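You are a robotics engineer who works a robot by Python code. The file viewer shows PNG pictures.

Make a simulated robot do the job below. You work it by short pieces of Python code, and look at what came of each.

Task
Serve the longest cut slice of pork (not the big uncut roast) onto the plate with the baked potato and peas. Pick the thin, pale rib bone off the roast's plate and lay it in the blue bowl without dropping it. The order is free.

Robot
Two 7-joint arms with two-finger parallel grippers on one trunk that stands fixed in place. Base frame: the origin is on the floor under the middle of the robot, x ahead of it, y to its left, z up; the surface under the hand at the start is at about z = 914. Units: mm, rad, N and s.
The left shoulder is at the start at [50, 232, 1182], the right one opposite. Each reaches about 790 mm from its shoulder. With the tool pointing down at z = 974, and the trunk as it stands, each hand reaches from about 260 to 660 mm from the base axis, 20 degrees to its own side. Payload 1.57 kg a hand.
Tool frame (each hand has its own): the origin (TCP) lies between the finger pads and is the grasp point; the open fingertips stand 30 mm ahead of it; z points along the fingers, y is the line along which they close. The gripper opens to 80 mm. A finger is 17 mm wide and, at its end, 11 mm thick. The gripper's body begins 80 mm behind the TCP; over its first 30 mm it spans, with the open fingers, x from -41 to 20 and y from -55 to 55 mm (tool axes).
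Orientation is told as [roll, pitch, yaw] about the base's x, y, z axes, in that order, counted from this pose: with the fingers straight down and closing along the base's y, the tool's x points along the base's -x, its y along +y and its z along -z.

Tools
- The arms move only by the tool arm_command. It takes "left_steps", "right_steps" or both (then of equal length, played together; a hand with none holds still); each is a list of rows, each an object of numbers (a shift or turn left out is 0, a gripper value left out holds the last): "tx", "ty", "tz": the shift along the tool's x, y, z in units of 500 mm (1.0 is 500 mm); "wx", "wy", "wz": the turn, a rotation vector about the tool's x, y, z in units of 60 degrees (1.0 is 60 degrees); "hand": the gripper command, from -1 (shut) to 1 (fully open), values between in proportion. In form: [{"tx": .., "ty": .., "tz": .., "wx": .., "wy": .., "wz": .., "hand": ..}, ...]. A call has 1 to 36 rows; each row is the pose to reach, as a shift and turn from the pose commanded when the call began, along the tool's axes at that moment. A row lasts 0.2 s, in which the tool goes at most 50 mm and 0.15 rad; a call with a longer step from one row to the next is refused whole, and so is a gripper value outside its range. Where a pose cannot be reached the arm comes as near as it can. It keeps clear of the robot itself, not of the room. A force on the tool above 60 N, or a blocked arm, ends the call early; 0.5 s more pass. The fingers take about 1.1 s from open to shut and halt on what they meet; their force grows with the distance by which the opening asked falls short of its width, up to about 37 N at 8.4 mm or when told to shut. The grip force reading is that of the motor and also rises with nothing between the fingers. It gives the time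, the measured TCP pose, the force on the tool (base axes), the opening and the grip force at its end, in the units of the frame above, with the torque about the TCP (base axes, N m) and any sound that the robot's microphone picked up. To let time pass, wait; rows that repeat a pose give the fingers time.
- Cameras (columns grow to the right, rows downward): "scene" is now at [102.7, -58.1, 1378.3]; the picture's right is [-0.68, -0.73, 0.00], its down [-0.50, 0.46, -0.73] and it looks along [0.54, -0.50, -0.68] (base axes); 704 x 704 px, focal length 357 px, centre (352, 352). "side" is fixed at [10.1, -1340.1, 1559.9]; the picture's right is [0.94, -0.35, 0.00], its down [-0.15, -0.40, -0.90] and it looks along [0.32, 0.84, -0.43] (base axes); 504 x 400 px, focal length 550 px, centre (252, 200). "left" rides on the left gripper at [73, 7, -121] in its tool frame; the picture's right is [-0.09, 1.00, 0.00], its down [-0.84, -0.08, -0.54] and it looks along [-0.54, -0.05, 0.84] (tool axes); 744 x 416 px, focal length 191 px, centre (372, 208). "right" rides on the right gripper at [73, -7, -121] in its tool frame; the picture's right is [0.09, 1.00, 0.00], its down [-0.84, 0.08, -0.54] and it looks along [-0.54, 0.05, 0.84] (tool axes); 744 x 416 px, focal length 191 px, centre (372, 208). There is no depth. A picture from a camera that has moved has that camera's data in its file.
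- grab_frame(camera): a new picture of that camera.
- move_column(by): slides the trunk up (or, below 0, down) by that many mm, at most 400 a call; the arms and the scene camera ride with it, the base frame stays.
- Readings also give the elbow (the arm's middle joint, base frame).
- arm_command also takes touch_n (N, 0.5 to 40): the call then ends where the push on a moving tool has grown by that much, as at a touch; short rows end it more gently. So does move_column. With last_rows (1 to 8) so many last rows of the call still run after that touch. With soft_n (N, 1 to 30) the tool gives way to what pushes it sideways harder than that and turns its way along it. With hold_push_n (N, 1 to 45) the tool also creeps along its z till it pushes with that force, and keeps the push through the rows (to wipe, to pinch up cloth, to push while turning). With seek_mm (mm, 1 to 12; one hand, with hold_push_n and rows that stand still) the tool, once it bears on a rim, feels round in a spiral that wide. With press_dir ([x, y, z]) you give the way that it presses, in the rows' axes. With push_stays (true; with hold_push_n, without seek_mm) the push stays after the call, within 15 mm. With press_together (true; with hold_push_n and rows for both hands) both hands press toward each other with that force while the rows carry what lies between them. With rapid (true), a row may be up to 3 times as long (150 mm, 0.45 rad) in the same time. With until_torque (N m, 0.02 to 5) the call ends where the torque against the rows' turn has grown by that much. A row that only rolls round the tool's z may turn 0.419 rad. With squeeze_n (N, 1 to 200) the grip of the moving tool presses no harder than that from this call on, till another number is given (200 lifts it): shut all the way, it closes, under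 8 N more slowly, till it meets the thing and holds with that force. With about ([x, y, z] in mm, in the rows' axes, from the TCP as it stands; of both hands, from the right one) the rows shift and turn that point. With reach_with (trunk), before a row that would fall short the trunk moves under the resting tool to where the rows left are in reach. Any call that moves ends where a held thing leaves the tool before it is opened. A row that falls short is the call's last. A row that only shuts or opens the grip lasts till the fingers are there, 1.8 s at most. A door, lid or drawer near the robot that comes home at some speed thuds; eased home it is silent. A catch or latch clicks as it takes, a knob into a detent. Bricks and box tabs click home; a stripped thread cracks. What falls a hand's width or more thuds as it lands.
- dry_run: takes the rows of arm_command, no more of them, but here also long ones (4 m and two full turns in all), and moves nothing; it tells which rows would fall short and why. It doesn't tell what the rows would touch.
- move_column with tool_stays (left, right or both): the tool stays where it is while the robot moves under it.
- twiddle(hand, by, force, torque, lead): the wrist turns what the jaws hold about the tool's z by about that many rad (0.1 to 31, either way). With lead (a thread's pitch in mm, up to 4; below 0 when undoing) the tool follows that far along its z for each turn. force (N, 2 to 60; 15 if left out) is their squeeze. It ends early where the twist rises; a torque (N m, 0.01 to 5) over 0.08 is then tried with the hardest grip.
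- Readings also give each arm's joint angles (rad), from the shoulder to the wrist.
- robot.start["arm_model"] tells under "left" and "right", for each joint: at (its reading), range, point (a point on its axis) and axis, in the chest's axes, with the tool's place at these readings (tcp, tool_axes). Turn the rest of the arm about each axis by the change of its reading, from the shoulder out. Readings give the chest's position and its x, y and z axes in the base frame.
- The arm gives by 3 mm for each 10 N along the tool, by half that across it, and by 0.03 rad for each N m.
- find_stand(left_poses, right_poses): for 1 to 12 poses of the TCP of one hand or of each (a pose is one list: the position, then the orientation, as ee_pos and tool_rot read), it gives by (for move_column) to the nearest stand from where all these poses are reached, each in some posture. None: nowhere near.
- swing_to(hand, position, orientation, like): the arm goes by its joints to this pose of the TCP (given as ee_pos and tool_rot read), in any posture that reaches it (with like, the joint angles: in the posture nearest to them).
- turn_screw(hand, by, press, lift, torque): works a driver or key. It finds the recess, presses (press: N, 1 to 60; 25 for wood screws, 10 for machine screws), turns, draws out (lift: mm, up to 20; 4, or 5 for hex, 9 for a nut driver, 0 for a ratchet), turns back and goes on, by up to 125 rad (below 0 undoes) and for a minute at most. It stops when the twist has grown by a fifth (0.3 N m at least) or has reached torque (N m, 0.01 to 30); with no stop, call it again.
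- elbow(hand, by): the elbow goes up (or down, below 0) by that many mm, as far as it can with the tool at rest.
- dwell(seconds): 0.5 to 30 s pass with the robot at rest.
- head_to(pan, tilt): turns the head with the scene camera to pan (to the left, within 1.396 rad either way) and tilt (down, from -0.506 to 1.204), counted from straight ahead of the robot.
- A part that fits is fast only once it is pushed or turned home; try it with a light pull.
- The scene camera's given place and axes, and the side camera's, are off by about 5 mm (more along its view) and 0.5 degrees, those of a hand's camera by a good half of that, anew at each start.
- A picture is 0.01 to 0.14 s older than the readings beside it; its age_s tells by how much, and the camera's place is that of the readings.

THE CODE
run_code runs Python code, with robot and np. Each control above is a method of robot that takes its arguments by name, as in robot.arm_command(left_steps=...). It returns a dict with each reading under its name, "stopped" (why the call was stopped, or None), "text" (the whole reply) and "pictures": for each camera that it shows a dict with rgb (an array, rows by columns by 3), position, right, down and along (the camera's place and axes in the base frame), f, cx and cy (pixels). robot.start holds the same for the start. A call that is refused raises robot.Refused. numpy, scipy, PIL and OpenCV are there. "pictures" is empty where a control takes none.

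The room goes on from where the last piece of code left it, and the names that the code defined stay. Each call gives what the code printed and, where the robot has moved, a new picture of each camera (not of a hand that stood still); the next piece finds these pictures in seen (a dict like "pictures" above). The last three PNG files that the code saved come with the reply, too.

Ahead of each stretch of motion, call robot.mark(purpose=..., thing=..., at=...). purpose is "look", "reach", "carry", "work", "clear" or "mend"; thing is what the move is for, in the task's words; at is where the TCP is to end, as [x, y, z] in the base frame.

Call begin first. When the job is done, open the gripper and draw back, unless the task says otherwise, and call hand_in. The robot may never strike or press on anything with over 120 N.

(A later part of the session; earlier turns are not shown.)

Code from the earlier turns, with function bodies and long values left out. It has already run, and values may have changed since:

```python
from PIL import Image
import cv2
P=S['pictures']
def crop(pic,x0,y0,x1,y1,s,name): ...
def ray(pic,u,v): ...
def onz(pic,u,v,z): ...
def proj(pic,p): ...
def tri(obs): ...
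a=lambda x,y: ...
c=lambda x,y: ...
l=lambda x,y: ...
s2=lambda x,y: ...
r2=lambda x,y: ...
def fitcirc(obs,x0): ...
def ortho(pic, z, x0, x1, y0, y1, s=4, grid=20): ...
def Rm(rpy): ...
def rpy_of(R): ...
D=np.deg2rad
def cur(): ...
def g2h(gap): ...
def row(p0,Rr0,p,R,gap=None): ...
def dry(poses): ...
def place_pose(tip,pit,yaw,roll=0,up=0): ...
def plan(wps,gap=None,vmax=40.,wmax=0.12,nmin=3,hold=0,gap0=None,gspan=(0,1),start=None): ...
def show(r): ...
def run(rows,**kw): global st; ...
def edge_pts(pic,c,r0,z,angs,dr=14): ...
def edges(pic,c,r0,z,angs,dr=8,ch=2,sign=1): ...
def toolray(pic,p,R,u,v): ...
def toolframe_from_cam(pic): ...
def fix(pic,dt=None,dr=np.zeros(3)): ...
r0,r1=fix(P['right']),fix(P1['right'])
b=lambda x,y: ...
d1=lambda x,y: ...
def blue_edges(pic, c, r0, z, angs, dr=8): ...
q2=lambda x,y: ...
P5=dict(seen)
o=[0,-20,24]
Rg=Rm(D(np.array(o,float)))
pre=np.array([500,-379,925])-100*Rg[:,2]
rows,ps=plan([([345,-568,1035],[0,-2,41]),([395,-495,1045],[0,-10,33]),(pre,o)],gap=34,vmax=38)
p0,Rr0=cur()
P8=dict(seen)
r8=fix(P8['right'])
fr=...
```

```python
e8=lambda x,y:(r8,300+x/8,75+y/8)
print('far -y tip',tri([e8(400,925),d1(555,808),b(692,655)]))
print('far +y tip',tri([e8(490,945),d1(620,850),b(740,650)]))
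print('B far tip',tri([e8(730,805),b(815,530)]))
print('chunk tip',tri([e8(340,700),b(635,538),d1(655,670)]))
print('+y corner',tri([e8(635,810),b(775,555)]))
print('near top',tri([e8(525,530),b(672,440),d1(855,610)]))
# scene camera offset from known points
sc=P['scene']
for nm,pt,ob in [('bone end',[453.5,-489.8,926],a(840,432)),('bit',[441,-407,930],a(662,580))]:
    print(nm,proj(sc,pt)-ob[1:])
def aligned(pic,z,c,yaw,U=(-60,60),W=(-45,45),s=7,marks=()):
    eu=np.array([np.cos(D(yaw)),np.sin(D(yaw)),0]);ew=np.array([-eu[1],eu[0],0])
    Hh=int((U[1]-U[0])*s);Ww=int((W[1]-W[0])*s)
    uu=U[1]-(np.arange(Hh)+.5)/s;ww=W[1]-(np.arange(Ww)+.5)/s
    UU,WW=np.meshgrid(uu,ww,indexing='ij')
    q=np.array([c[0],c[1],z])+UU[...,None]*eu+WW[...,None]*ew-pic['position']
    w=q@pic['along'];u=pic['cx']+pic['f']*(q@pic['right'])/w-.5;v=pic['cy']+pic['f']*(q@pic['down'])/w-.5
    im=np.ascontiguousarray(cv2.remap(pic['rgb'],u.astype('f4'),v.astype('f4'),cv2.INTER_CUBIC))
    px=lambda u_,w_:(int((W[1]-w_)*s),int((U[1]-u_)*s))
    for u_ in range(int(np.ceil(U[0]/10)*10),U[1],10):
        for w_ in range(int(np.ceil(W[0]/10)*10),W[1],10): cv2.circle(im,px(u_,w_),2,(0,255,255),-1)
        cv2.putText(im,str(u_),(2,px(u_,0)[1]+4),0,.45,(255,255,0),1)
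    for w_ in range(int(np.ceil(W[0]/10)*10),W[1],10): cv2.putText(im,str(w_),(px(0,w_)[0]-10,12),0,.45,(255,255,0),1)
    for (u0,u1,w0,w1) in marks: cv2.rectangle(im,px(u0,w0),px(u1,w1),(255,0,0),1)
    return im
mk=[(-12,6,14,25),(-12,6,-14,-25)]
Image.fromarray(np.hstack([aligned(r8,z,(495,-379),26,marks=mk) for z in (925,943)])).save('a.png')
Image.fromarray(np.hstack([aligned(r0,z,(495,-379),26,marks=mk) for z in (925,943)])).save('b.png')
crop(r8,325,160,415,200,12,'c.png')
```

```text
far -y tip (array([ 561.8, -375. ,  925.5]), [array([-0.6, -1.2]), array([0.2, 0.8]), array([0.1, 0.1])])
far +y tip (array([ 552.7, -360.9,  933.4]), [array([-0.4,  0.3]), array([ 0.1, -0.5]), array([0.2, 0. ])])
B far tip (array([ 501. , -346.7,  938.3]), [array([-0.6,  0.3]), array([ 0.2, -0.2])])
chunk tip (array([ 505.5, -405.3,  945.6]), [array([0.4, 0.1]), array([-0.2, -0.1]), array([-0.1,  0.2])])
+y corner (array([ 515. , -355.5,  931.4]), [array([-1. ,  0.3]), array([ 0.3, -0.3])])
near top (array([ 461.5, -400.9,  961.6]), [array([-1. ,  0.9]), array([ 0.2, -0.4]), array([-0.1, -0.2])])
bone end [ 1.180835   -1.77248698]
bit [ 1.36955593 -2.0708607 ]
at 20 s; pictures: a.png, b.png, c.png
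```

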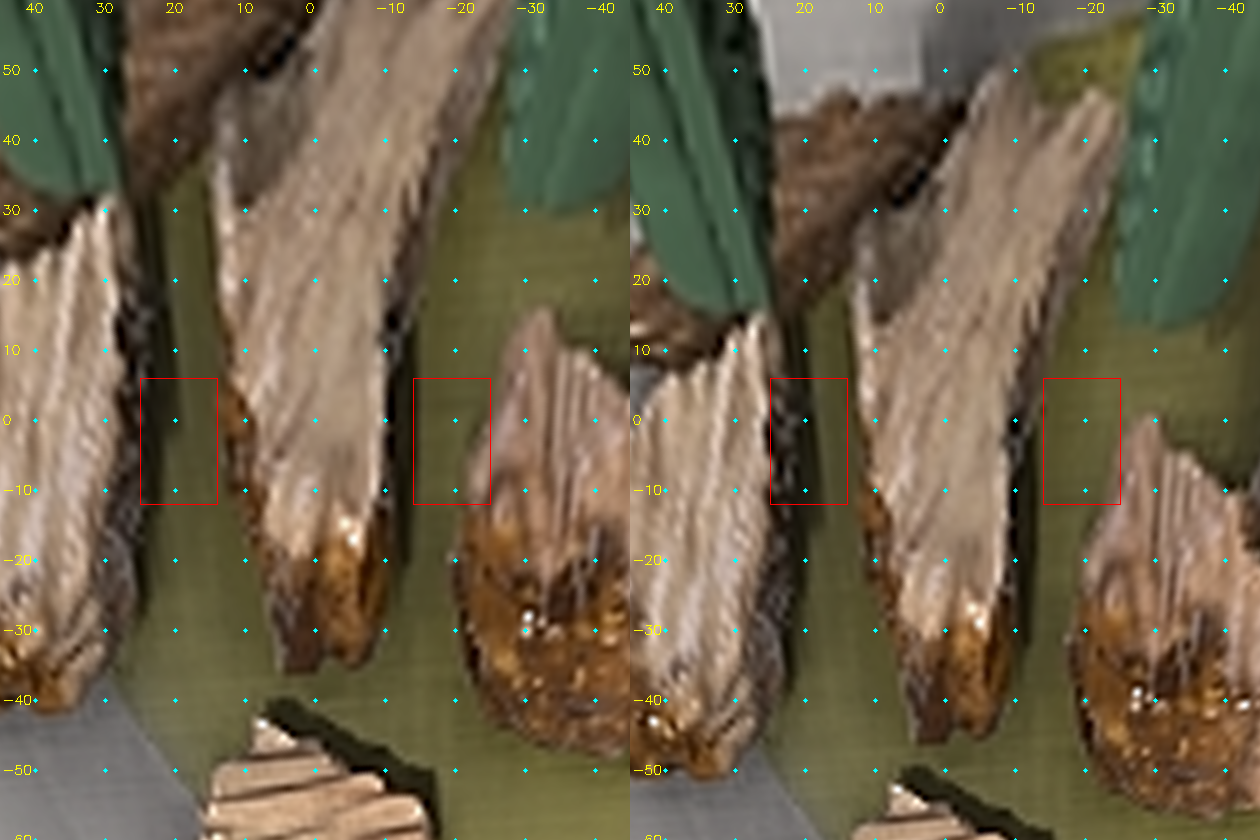

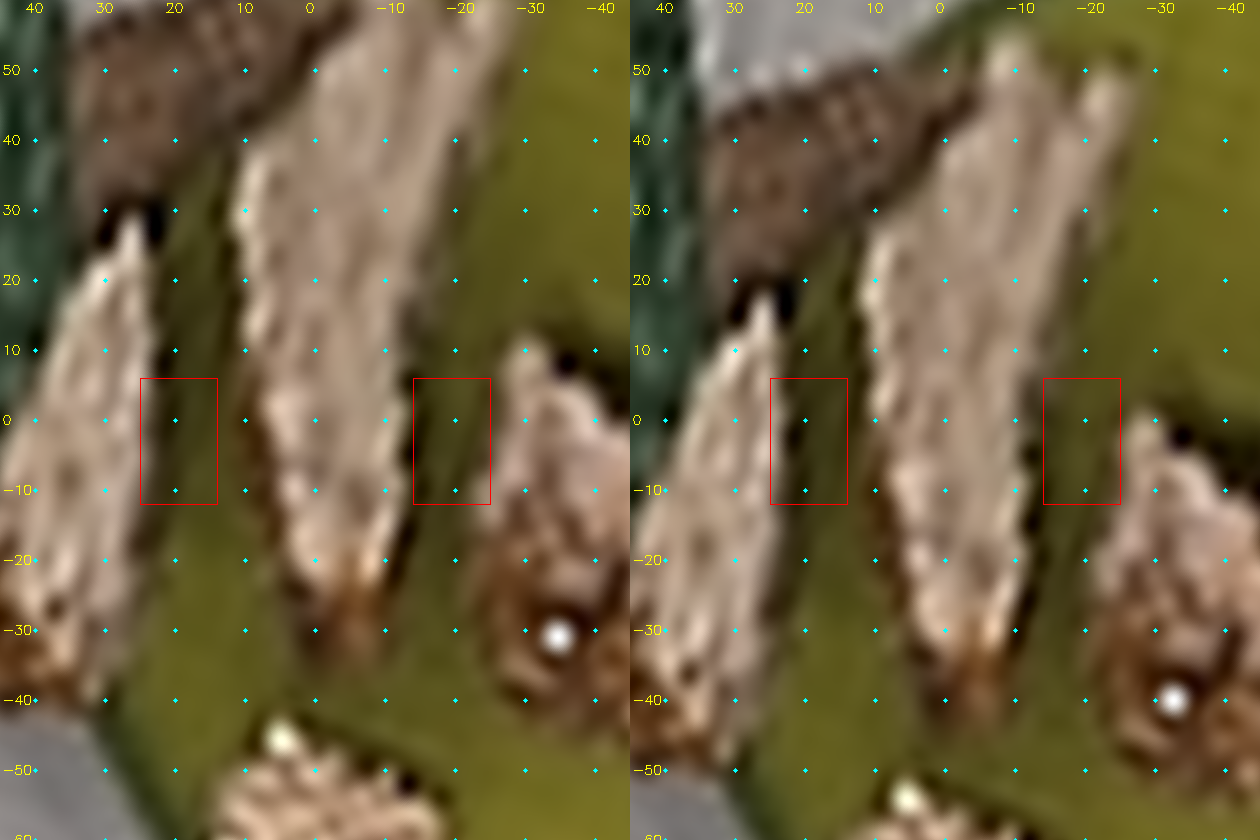

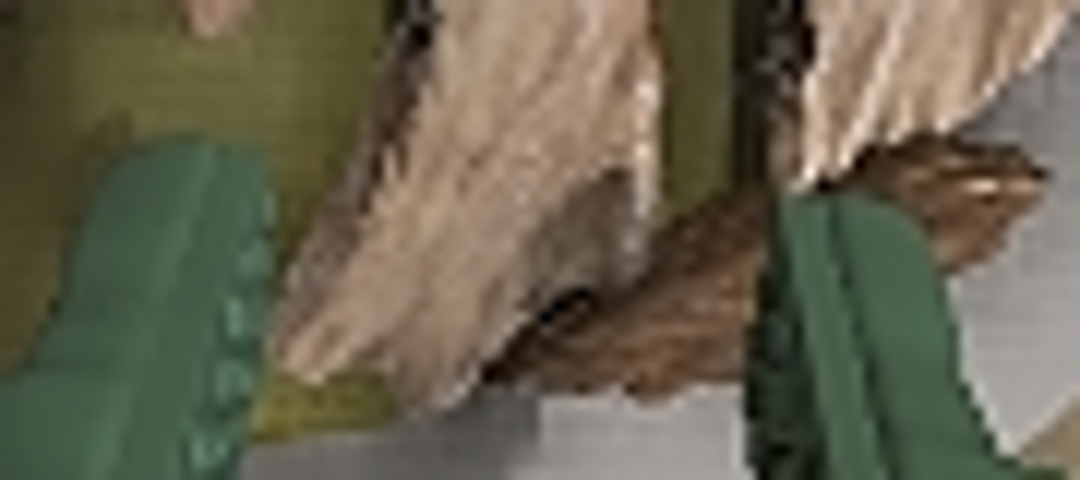

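```python
o=[0,-20,25];Rg=Rm(D(np.array(o,float)))
tip=np.array([505.3,-375.1,926.]);G=tip-30*Rg[:,2]
rows,ps=plan([(G-25*Rg[:,2],o)],gap=30,vmax=20,gspan=(0,.5))
print(G,ps)
r=run(rows)
```

```text
[ 496.00073442 -379.43631875  954.19077862] [[ 470.4 -391.1 1014.1]
 [ 475.6 -388.8 1003.6]
 [ 482.6 -385.6  989.2]
 [ 486.8 -383.7  980.6]
 [ 488.3 -383.   977.7]]
stopped None
clock 21.4
right_ee_pos [488.5, -382.6, 976.9]
right_tool_rot [-0.003, -0.353, 0.437]
right_force [0.0, 0.2, -0.3]
right_torque [-0.02, 0.01, 0.03]
right_finger_gap 30.9
right_grasp_force 0.1
right_joint angles [1.911, -0.302, 2.014, 1.693, 1.637, 1.274, 1.323]
right_elbow [323.0, -159.3, 1268.9]
chest position [0.4, 0.3, 1182.0]
[ -0.2 -20.2  25. ]
["right joints allow a turn about the tool's z of: [1.571, -4.363]"]
at 21 s; pictures: scene, right, side
```

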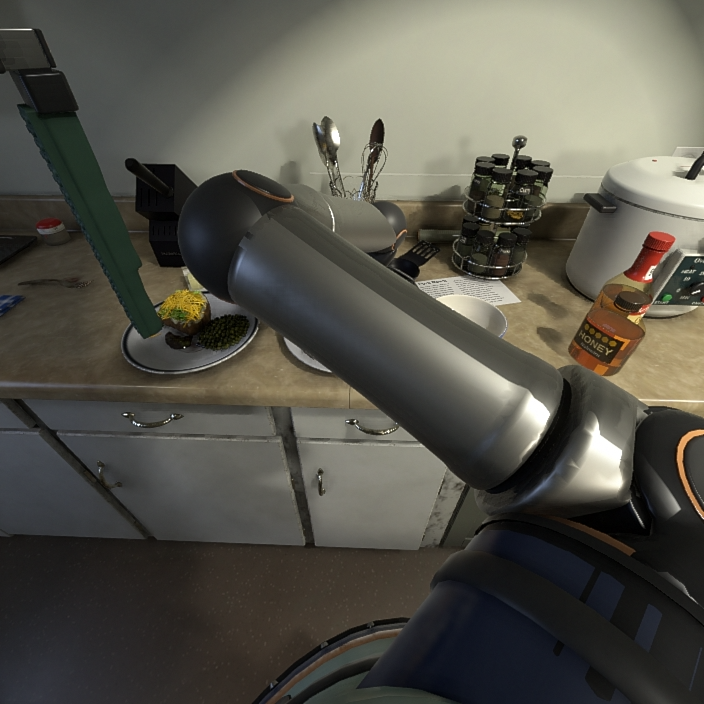

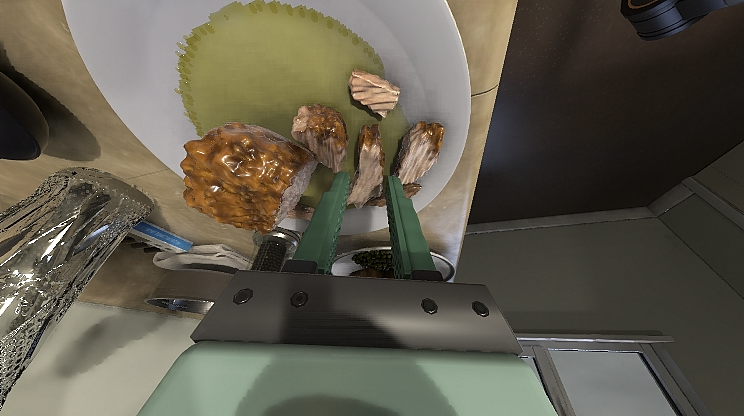

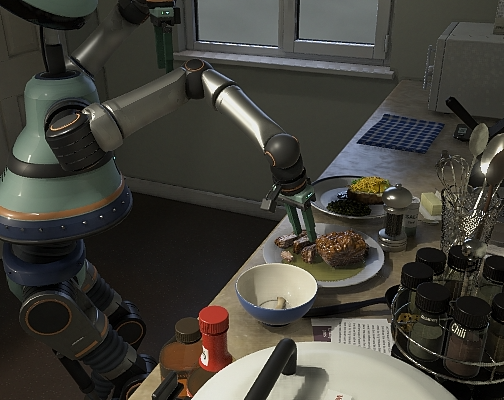

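```python
P9=dict(seen);r9=fix(P9['right'])
fr=[P9['right']['rgb'].astype(float)]+[robot.grab_frame(camera='right')['pictures']['right']['rgb'].astype(float) for _ in range(3)]
r9['rgb']=np.mean(fr,0).astype('u1')
p0,Rr0=cur()
def overlay(pic,x0,y0,x1,y1,s,polys,name):
    im=np.array(Image.fromarray(pic['rgb'][y0:y1,x0:x1]).resize(((x1-x0)*s,(y1-y0)*s),Image.BICUBIC))
    for pts,col in polys:
        uv=np.array([(proj(pic,q)-[x0,y0])*s for q in pts]).astype(np.int32)
        cv2.polylines(im,[uv],True,col,1)
    Image.fromarray(im).save(name)
def fingers(p,R,gap,dz,col):
    return [([p+R@np.array([sx*8.5,sy*(gap/2+t),30+dz]) for sx,t in ((1,0),(1,11),(-1,11),(-1,0))],col) for sy in (-1,1)]
overlay(r9,320,115,430,215,10,fingers(p0,Rr0,30.9,0,(0,255,255))+fingers(p0,Rr0,30.9,10,(255,255,0))+fingers(p0,Rr0,30.9,24,(255,0,0)),'a.png')
Image.fromarray(np.hstack([aligned(r9,z,(495,-379),26) for z in (925,943)])).save('b.png')
crop(P9['side'],255,205,395,305,8,'c.png')
```

```text
at 21 s; pictures: a.png, b.png, c.png
```

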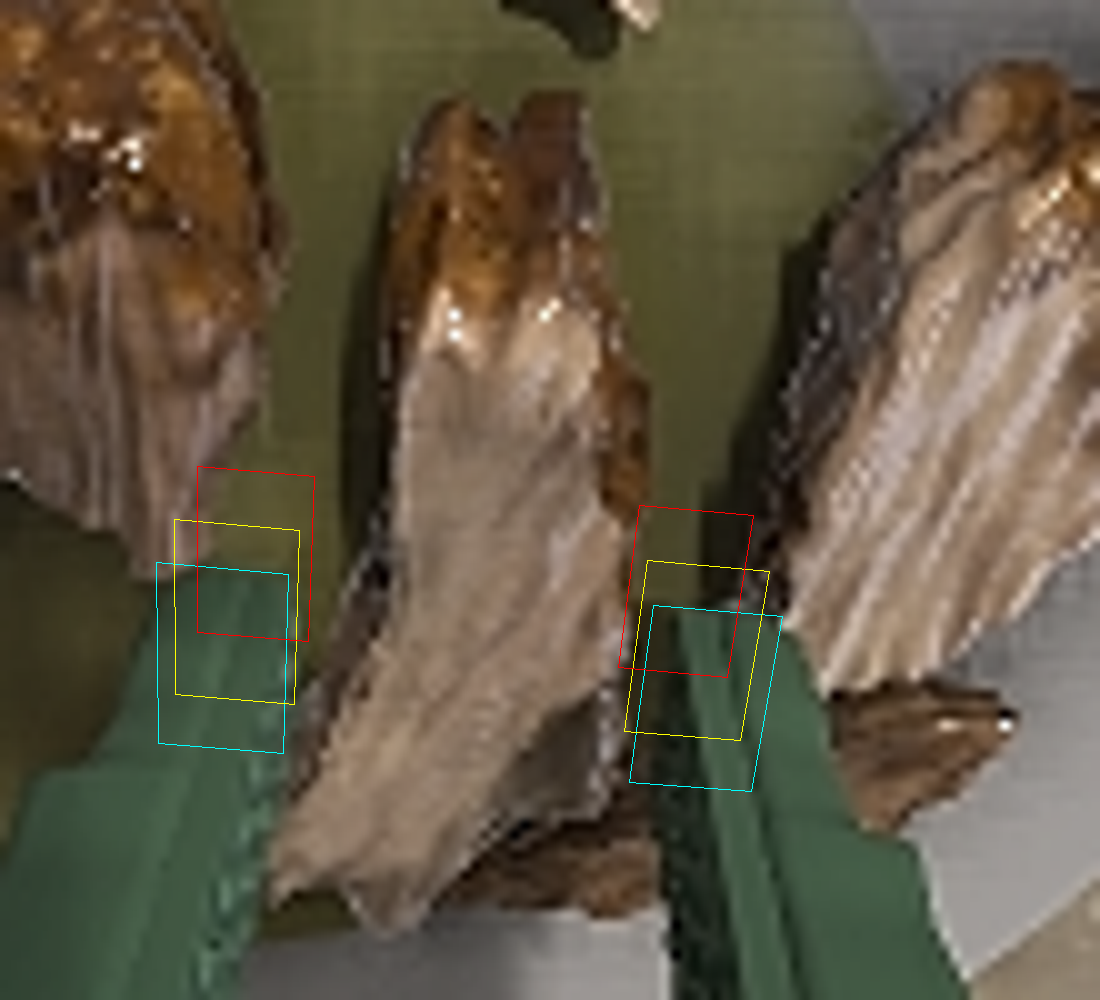

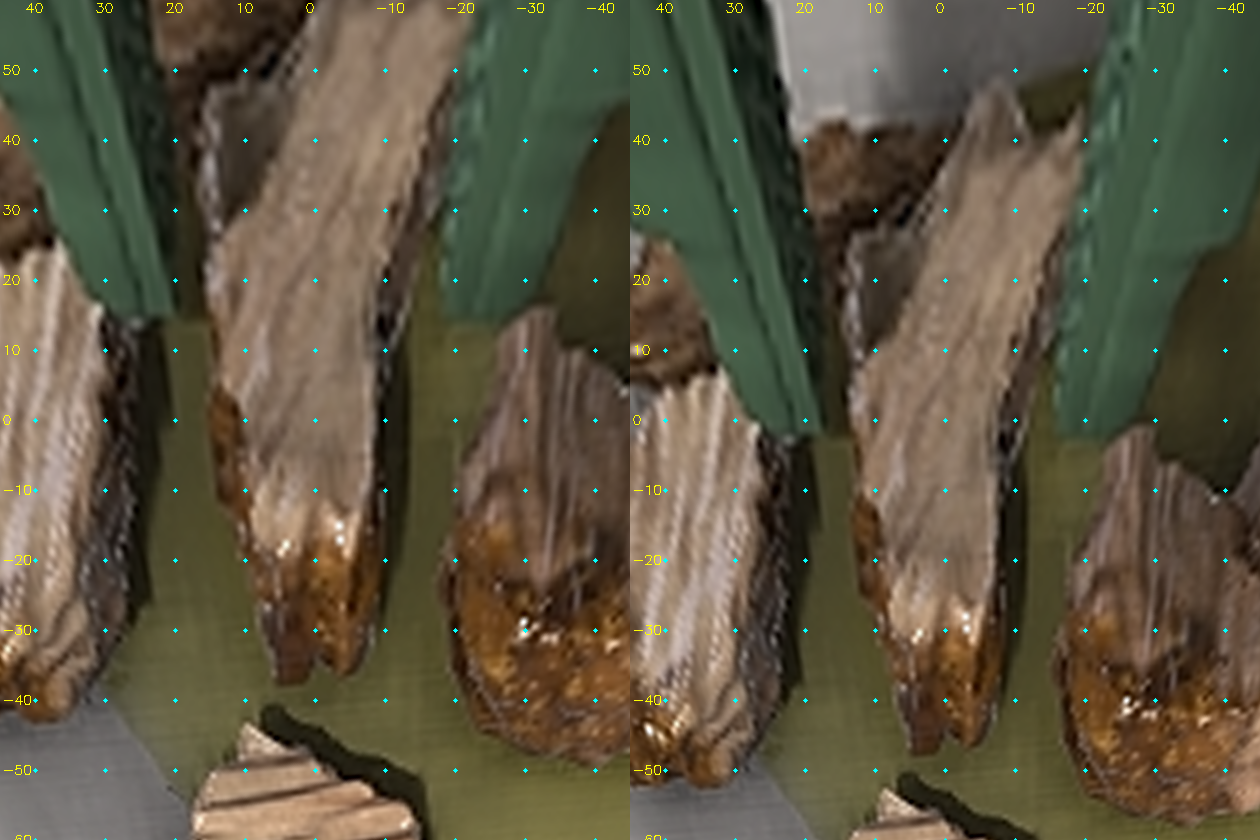

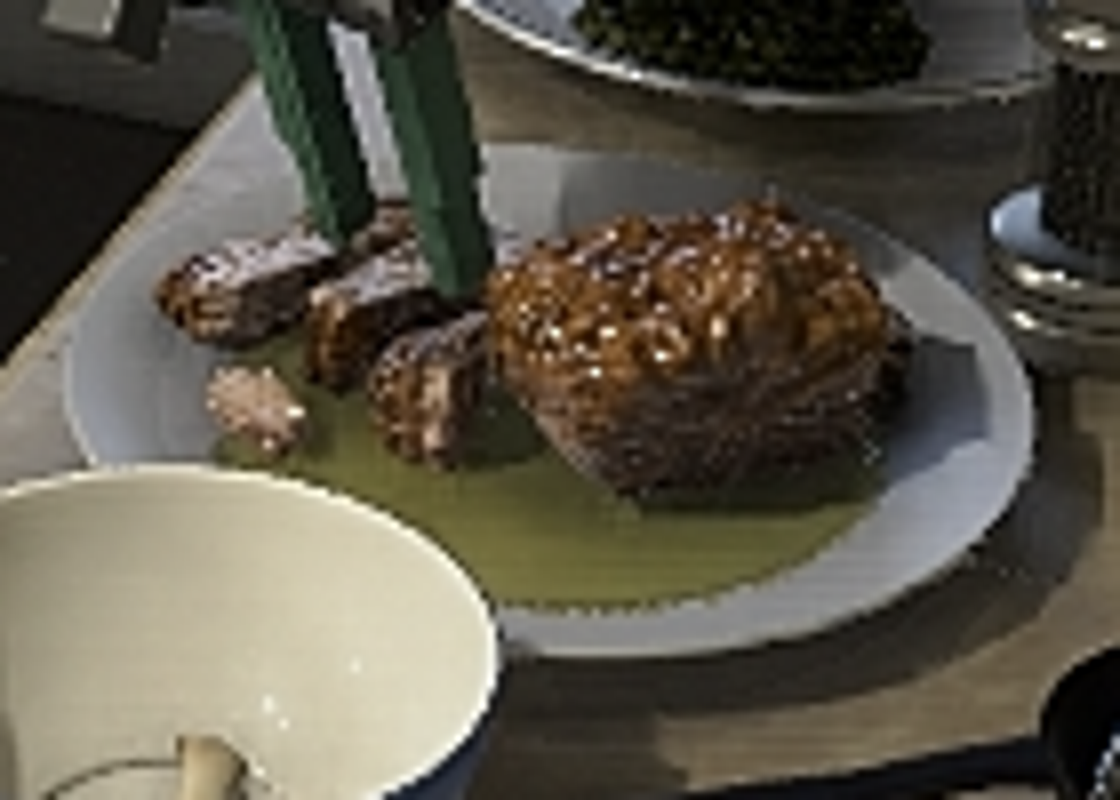

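```python
rows=[row(p0,Rr0,p0+d*Rr0[:,2],Rr0) for d in (4,9,14,18,21.5,23.5)]
r=run(rows,touch_n=3.0)
```

```text
stopped None
clock 23.0
right_ee_pos [496.4, -379.7, 955.4]
right_tool_rot [-0.004, -0.355, 0.437]
right_force [0.6, 0.1, 0.1]
right_torque [0.0, 0.02, -0.01]
right_finger_gap 30.9
right_grasp_force 0.1
right_joint angles [1.866, -0.293, 2.04, 1.663, 1.677, 1.239, 1.323]
right_elbow [326.7, -167.8, 1257.8]
chest position [0.4, 0.3, 1182.0]
[ -0.2 -20.3  25. ]
["right joints allow a turn about the tool's z of: [1.571, -4.363]"]
at 23 s; pictures: scene, right, side
```

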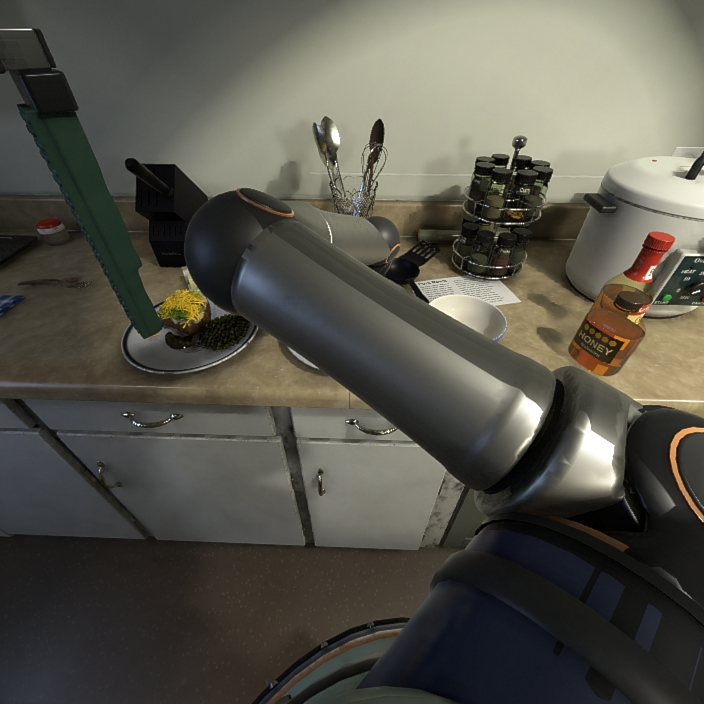

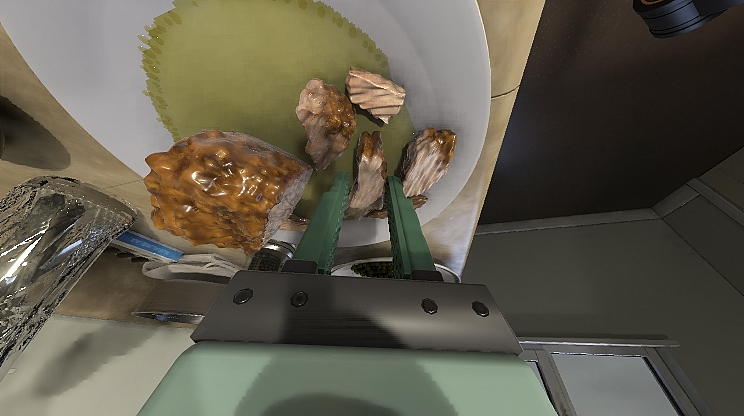

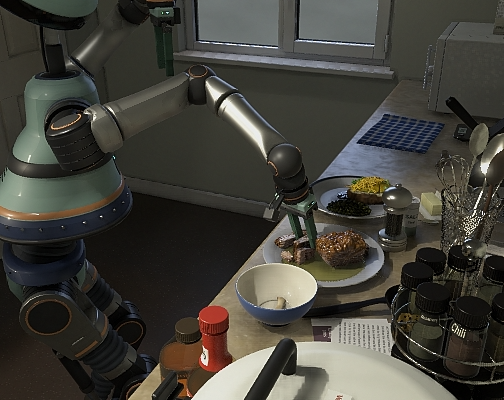

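```python
P10=dict(seen);r10=fix(P10['right'])
crop(r10,275,55,475,235,6,'a.png')
Image.fromarray(np.hstack([ortho(pp,938,410,560,-470,-330,s=4.5,grid=10) for pp in (r9,r10)])).save('b.png')
def cr(pic,x0,y0,x1,y1,s): return np.array(Image.fromarray(pic['rgb'][y0:y1,x0:x1]).resize(((x1-x0)*s,(y1-y0)*s),Image.BICUBIC))
Image.fromarray(np.hstack([cr(pp['side'],270,220,340,280,10) for pp in (P9,P10)])).save('c.png')
```

```text
at 23 s; pictures: a.png, b.png, c.png
```

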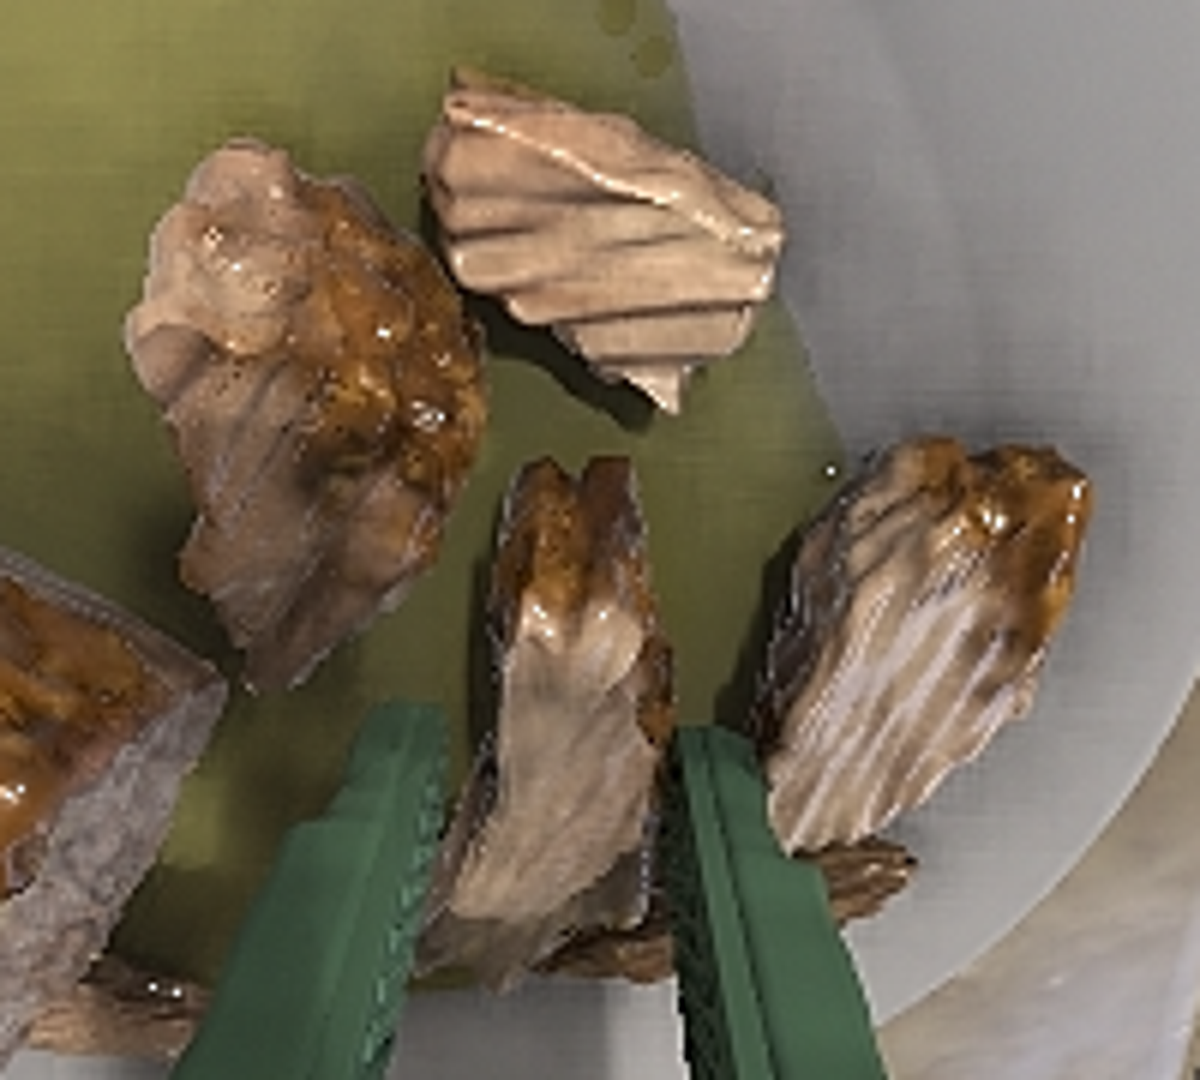

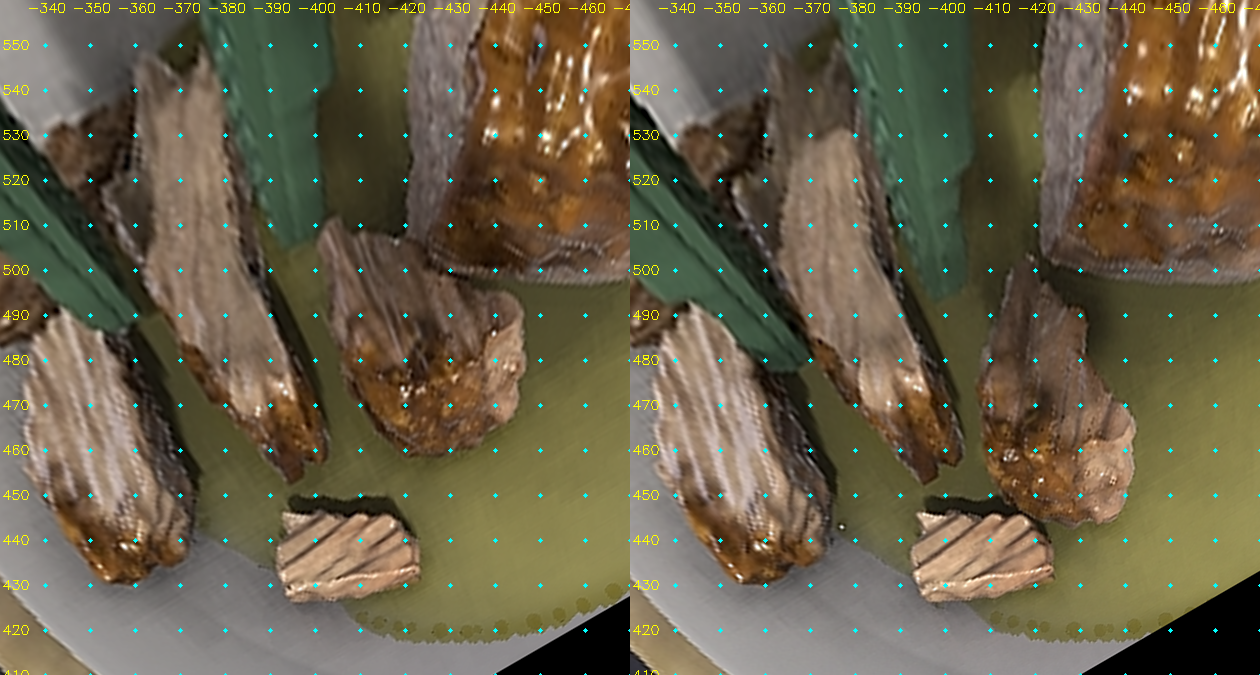

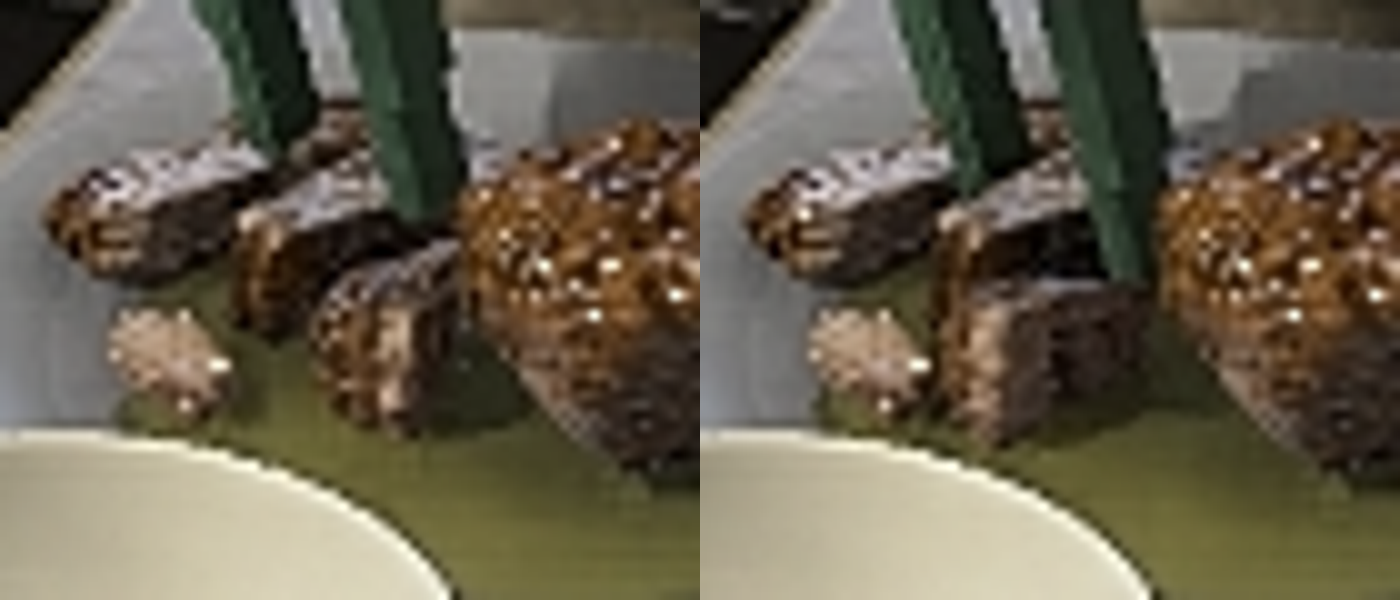

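```python
p0,Rr0=cur()
r=run([row(p0,Rr0,p0,Rr0,0)],squeeze_n=8)
```

```text
stopped None
clock 24.4
right_ee_pos [496.4, -379.7, 955.7]
right_tool_rot [-0.003, -0.355, 0.437]
right_force [-0.5, 0.2, 1.0]
right_torque [0.0, 0.03, -0.03]
right_finger_gap 23.1
right_grasp_force 4.9
right_joint angles [1.866, -0.293, 2.039, 1.663, 1.677, 1.239, 1.325]
right_elbow [326.7, -167.8, 1257.8]
chest position [0.4, 0.3, 1182.0]
[ -0.2 -20.3  25. ]
["right joints allow a turn about the tool's z of: [1.571, -4.363]"]
at 24 s; pictures: scene, right, side
```

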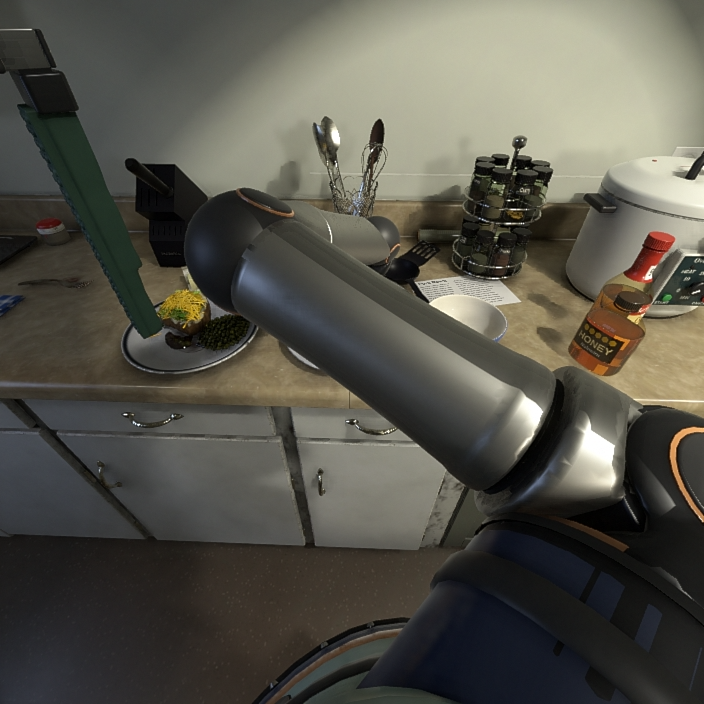

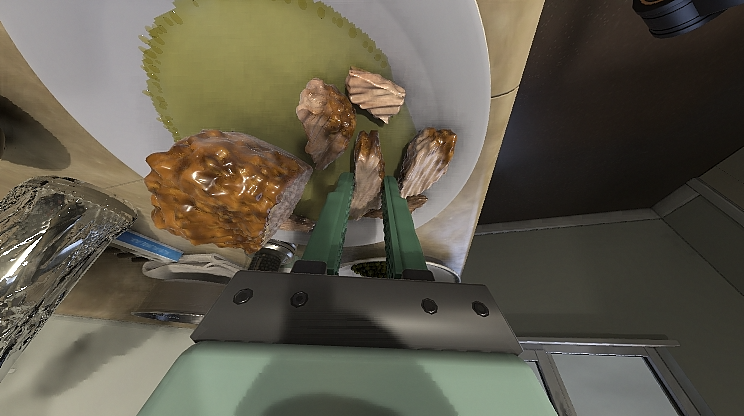

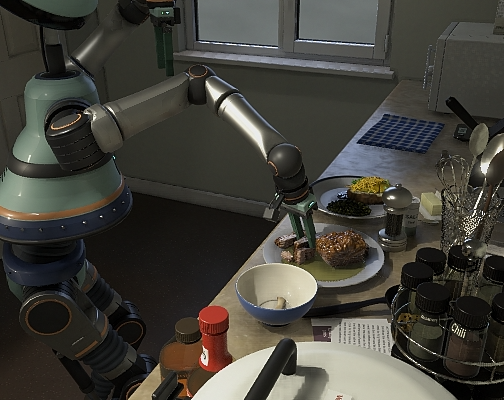

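```python
P11=dict(seen)
scx=dict(P5['scene']);scx['cx']=scx['cx']-1.3;scx['cy']=scx['cy']+1.9
Image.fromarray(np.hstack([ortho(pp,923,580,860,-340,-60,s=2.5,grid=20) for pp in (scx,P['left'])])).save('a.png')
Image.fromarray(np.hstack([ortho(pp,938,580,860,-340,-60,s=2.5,grid=20) for pp in (scx,r8)])).save('b.png')
p0,Rr0=cur()
o1=[-0.2,-20.3,25];o2=[-0.2,-20.3,35]
dst=place_pose([684,-148,927.5],-20.3,35,roll=-0.2,up=38)
wps=[(p0+[-1,-1,18],o1),(p0+[3,3,48],o1),(p0+[45,58,68],[-0.2,-20.3,27]),(dst[0]+[-30,-38,24],[-0.2,-20.3,33.5]),(dst[0],o2)]
rows,ps=plan(wps,vmax=26)
print(ps,len(rows))
fin=place_pose([684,-148,927.5],-20.3,35,roll=-0.2,up=-3)
print(robot.dry_run(right_steps=rows+[row(p0,Rr0,fin[0],Rm(D(np.array(o2))))])['text'])
g_=robot.grab_frame(camera='right');print({k:v for k,v in g_.items() if k!='pictures'})
```

```text
[[ 495.7 -380.4  962.9]
 [ 495.6 -380.5  980.6]
 [ 499.9 -376.2 1004.7]
 [ 513.3 -358.9 1016.2]
 [ 527.9 -339.4 1021.8]
 [ 543.  -319.6 1023.7]
 [ 558.5 -300.  1023.6]
 [ 574.1 -280.4 1023.2]
 [ 589.8 -260.9 1022.5]
 [ 605.5 -241.5 1021.6]
 [ 621.2 -222.1 1020.3]
 [ 636.9 -202.6 1018.7]
 [ 652.2 -183.3 1015.2]
 [ 665.4 -166.6 1004.1]
 [ 672.9 -157.1  996.2]
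 [ 675.4 -153.9  993.6]] 16
every row is in reach
{'stopped': None, 'text': 'taken', 'taken': ''}
at 25 s; pictures: scene, side, a.png, b.png
```

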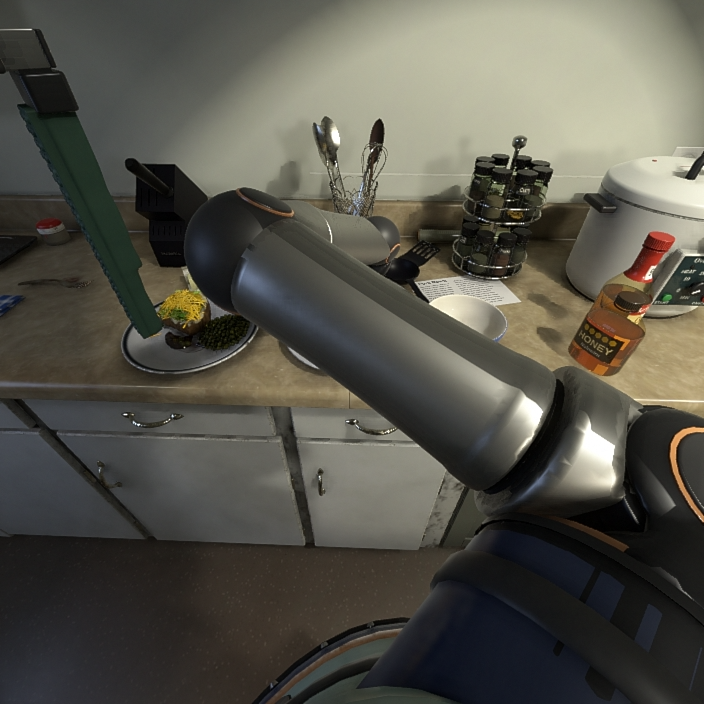

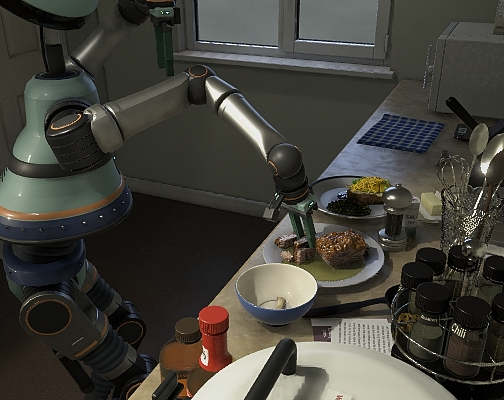

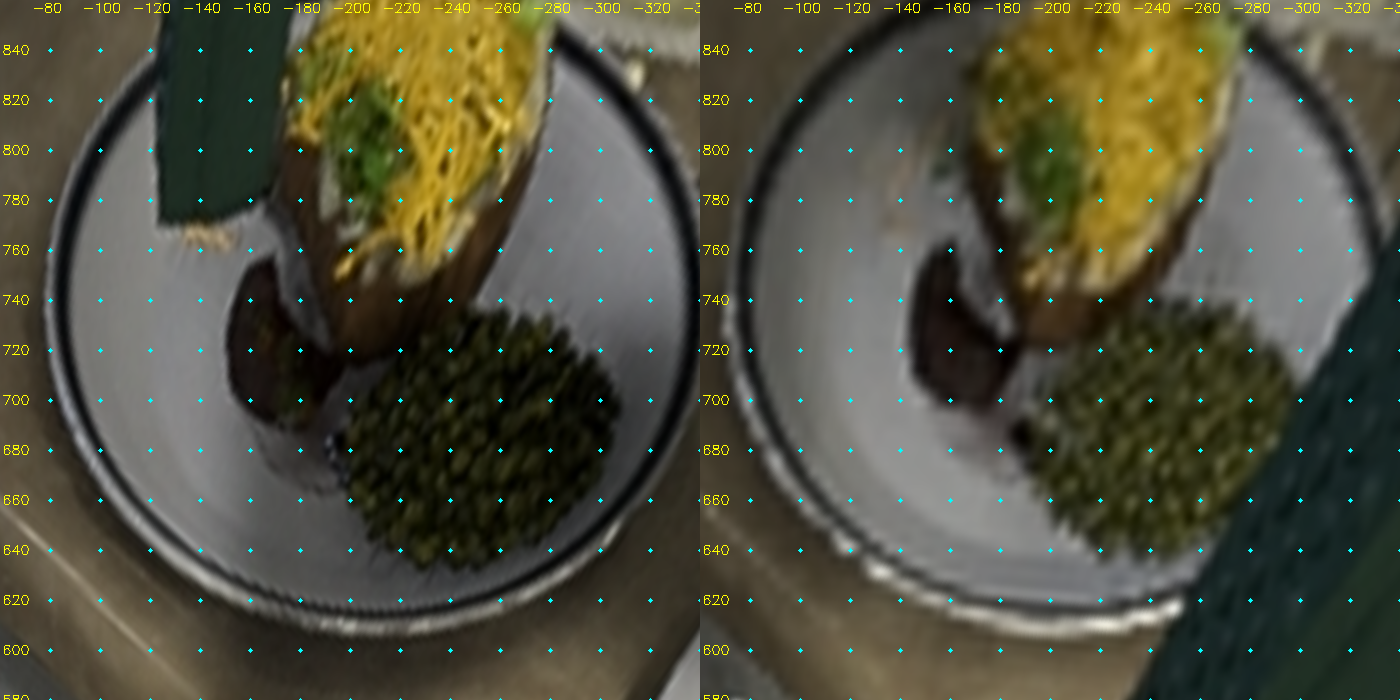

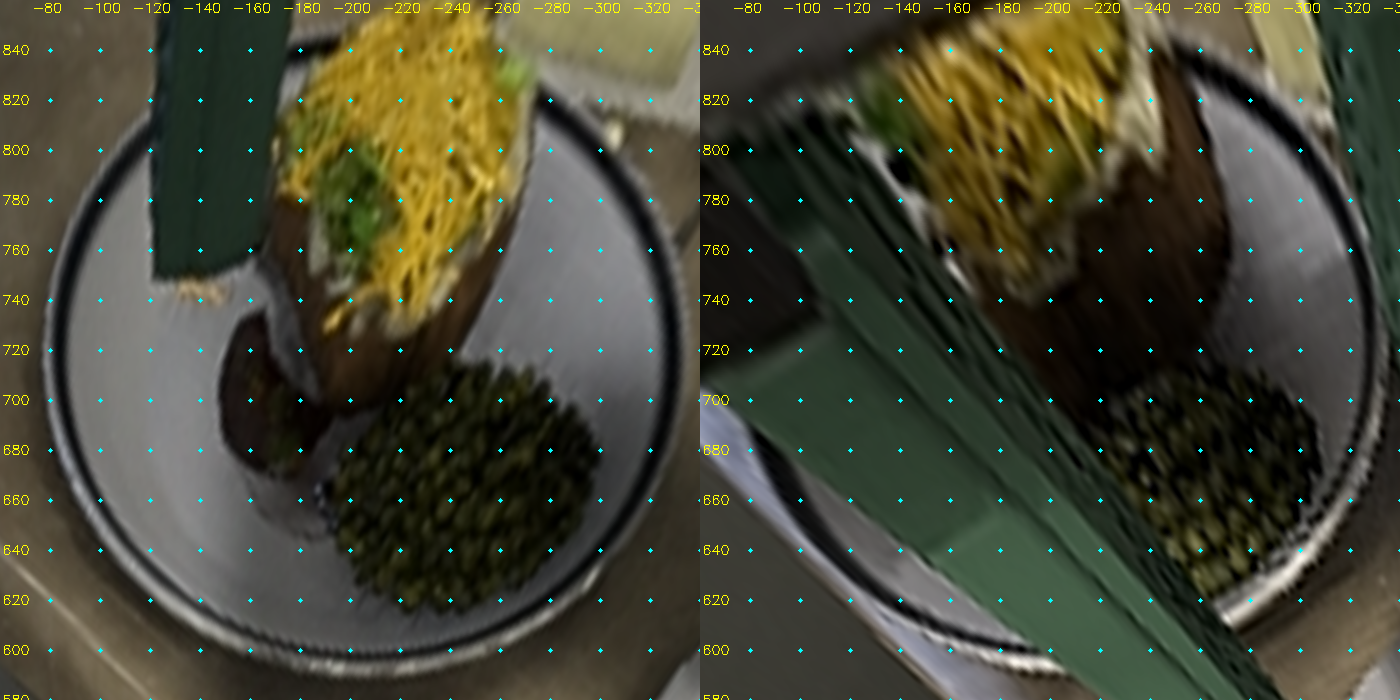

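```python
robot.mark(purpose='carry',thing='longest cut slice of pork',at=[675,-155,956])
rows=[row(p0,Rr0,p0+np.array(d),Rr0) for d in ([0,-.3,2],[0,-.8,7],[0,-1,16],[0,-1,28],[1,0,39],[2,2,46])]
r=run(rows)
```

```text
stopped None
clock 26.6
right_ee_pos [497.8, -376.3, 1003.4]
right_tool_rot [-0.003, -0.354, 0.435]
right_force [0.2, 0.0, -1.1]
right_torque [0.01, 0.01, -0.01]
right_finger_gap 21.9
right_grasp_force 6.2
right_joint angles [1.941, -0.319, 1.981, 1.658, 1.595, 1.311, 1.391]
right_elbow [319.0, -155.3, 1277.8]
chest position [0.4, 0.3, 1182.0]
[ -0.2 -20.3  24.9]
["right joints allow a turn about the tool's z of: [1.571, -4.363]"]
at 27 s; pictures: scene, right, side
```

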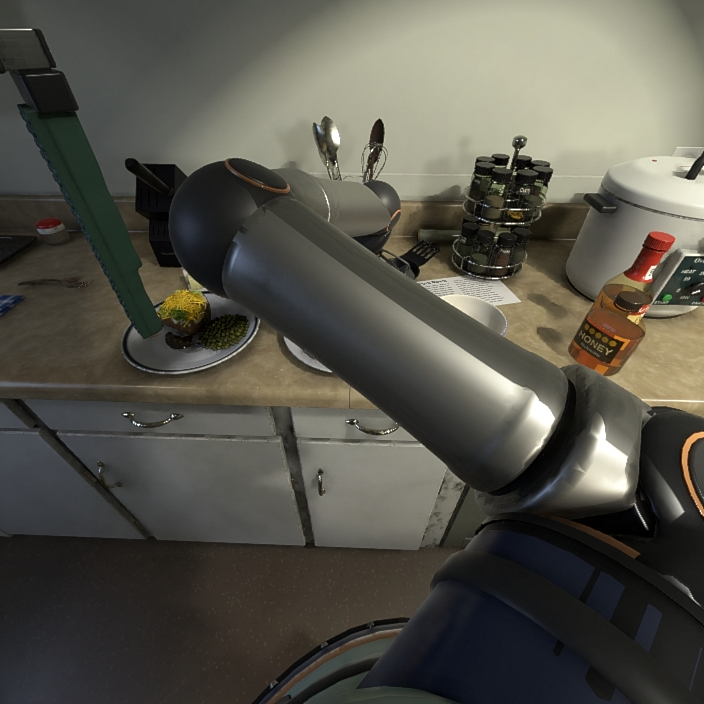

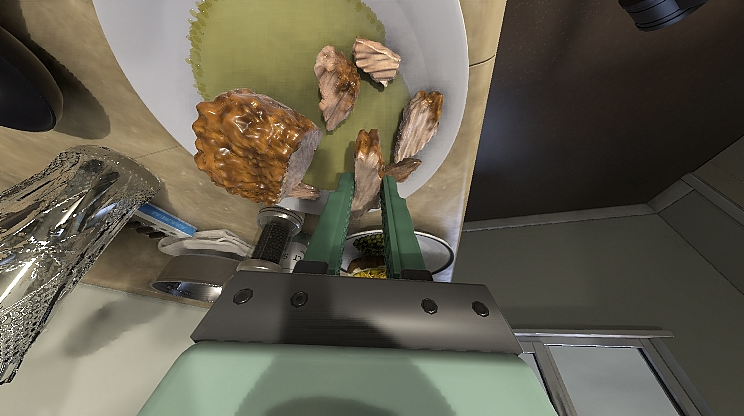

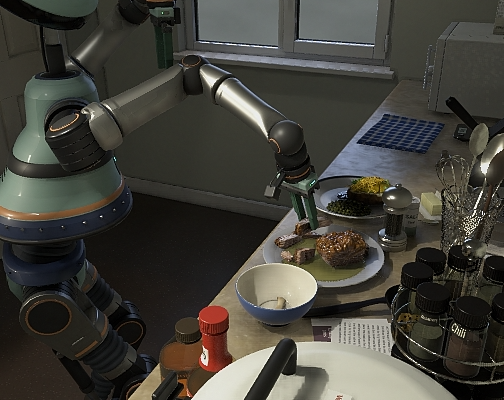

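```python
P12=dict(seen);r12=fix(P12['right'])
Image.fromarray(np.hstack([cr(pp['right'],325,115,415,235,7) for pp in (P11,P12)])).save('a.png')
Image.fromarray(np.hstack([cr(pp['side'],270,195,350,280,8) for pp in (P11,P12)])).save('b.png')
p0,Rr0=cur()
dst=place_pose([684,-150,927.5],-20.3,35,roll=-0.2,up=30)
wps=[(p0+[40,52,16],[-0.2,-20.3,27]),(dst[0]+[-30,-38,26],[-0.2,-20.3,33.5]),(dst[0],o2)]
rows,ps=plan(wps,vmax=26)
print(ps,len(rows))
fin=place_pose([684,-150,927.5],-20.3,35,roll=-0.2,up=-3)
print(robot.dry_run(right_steps=rows+[row(p0,Rr0,fin[0],Rm(D(np.array(o2))))])['text'])
```

```text
[[ 502.  -370.8 1005.7]
 [ 512.1 -357.4 1011.3]
 [ 526.8 -338.3 1017.7]
 [ 542.2 -318.8 1019.4]
 [ 557.9 -299.4 1019.1]
 [ 573.8 -280.2 1018.6]
 [ 589.8 -261.1 1017.7]
 [ 605.8 -242.  1016.5]
 [ 621.7 -222.8 1014.9]
 [ 637.5 -203.6 1012.9]
 [ 652.9 -184.6 1008.6]
 [ 665.7 -168.3  996.7]
 [ 673.  -159.   988.4]
 [ 675.4 -155.9  985.6]] 14
every row is in reach
at 29 s; pictures: scene, side, a.png, b.png
```

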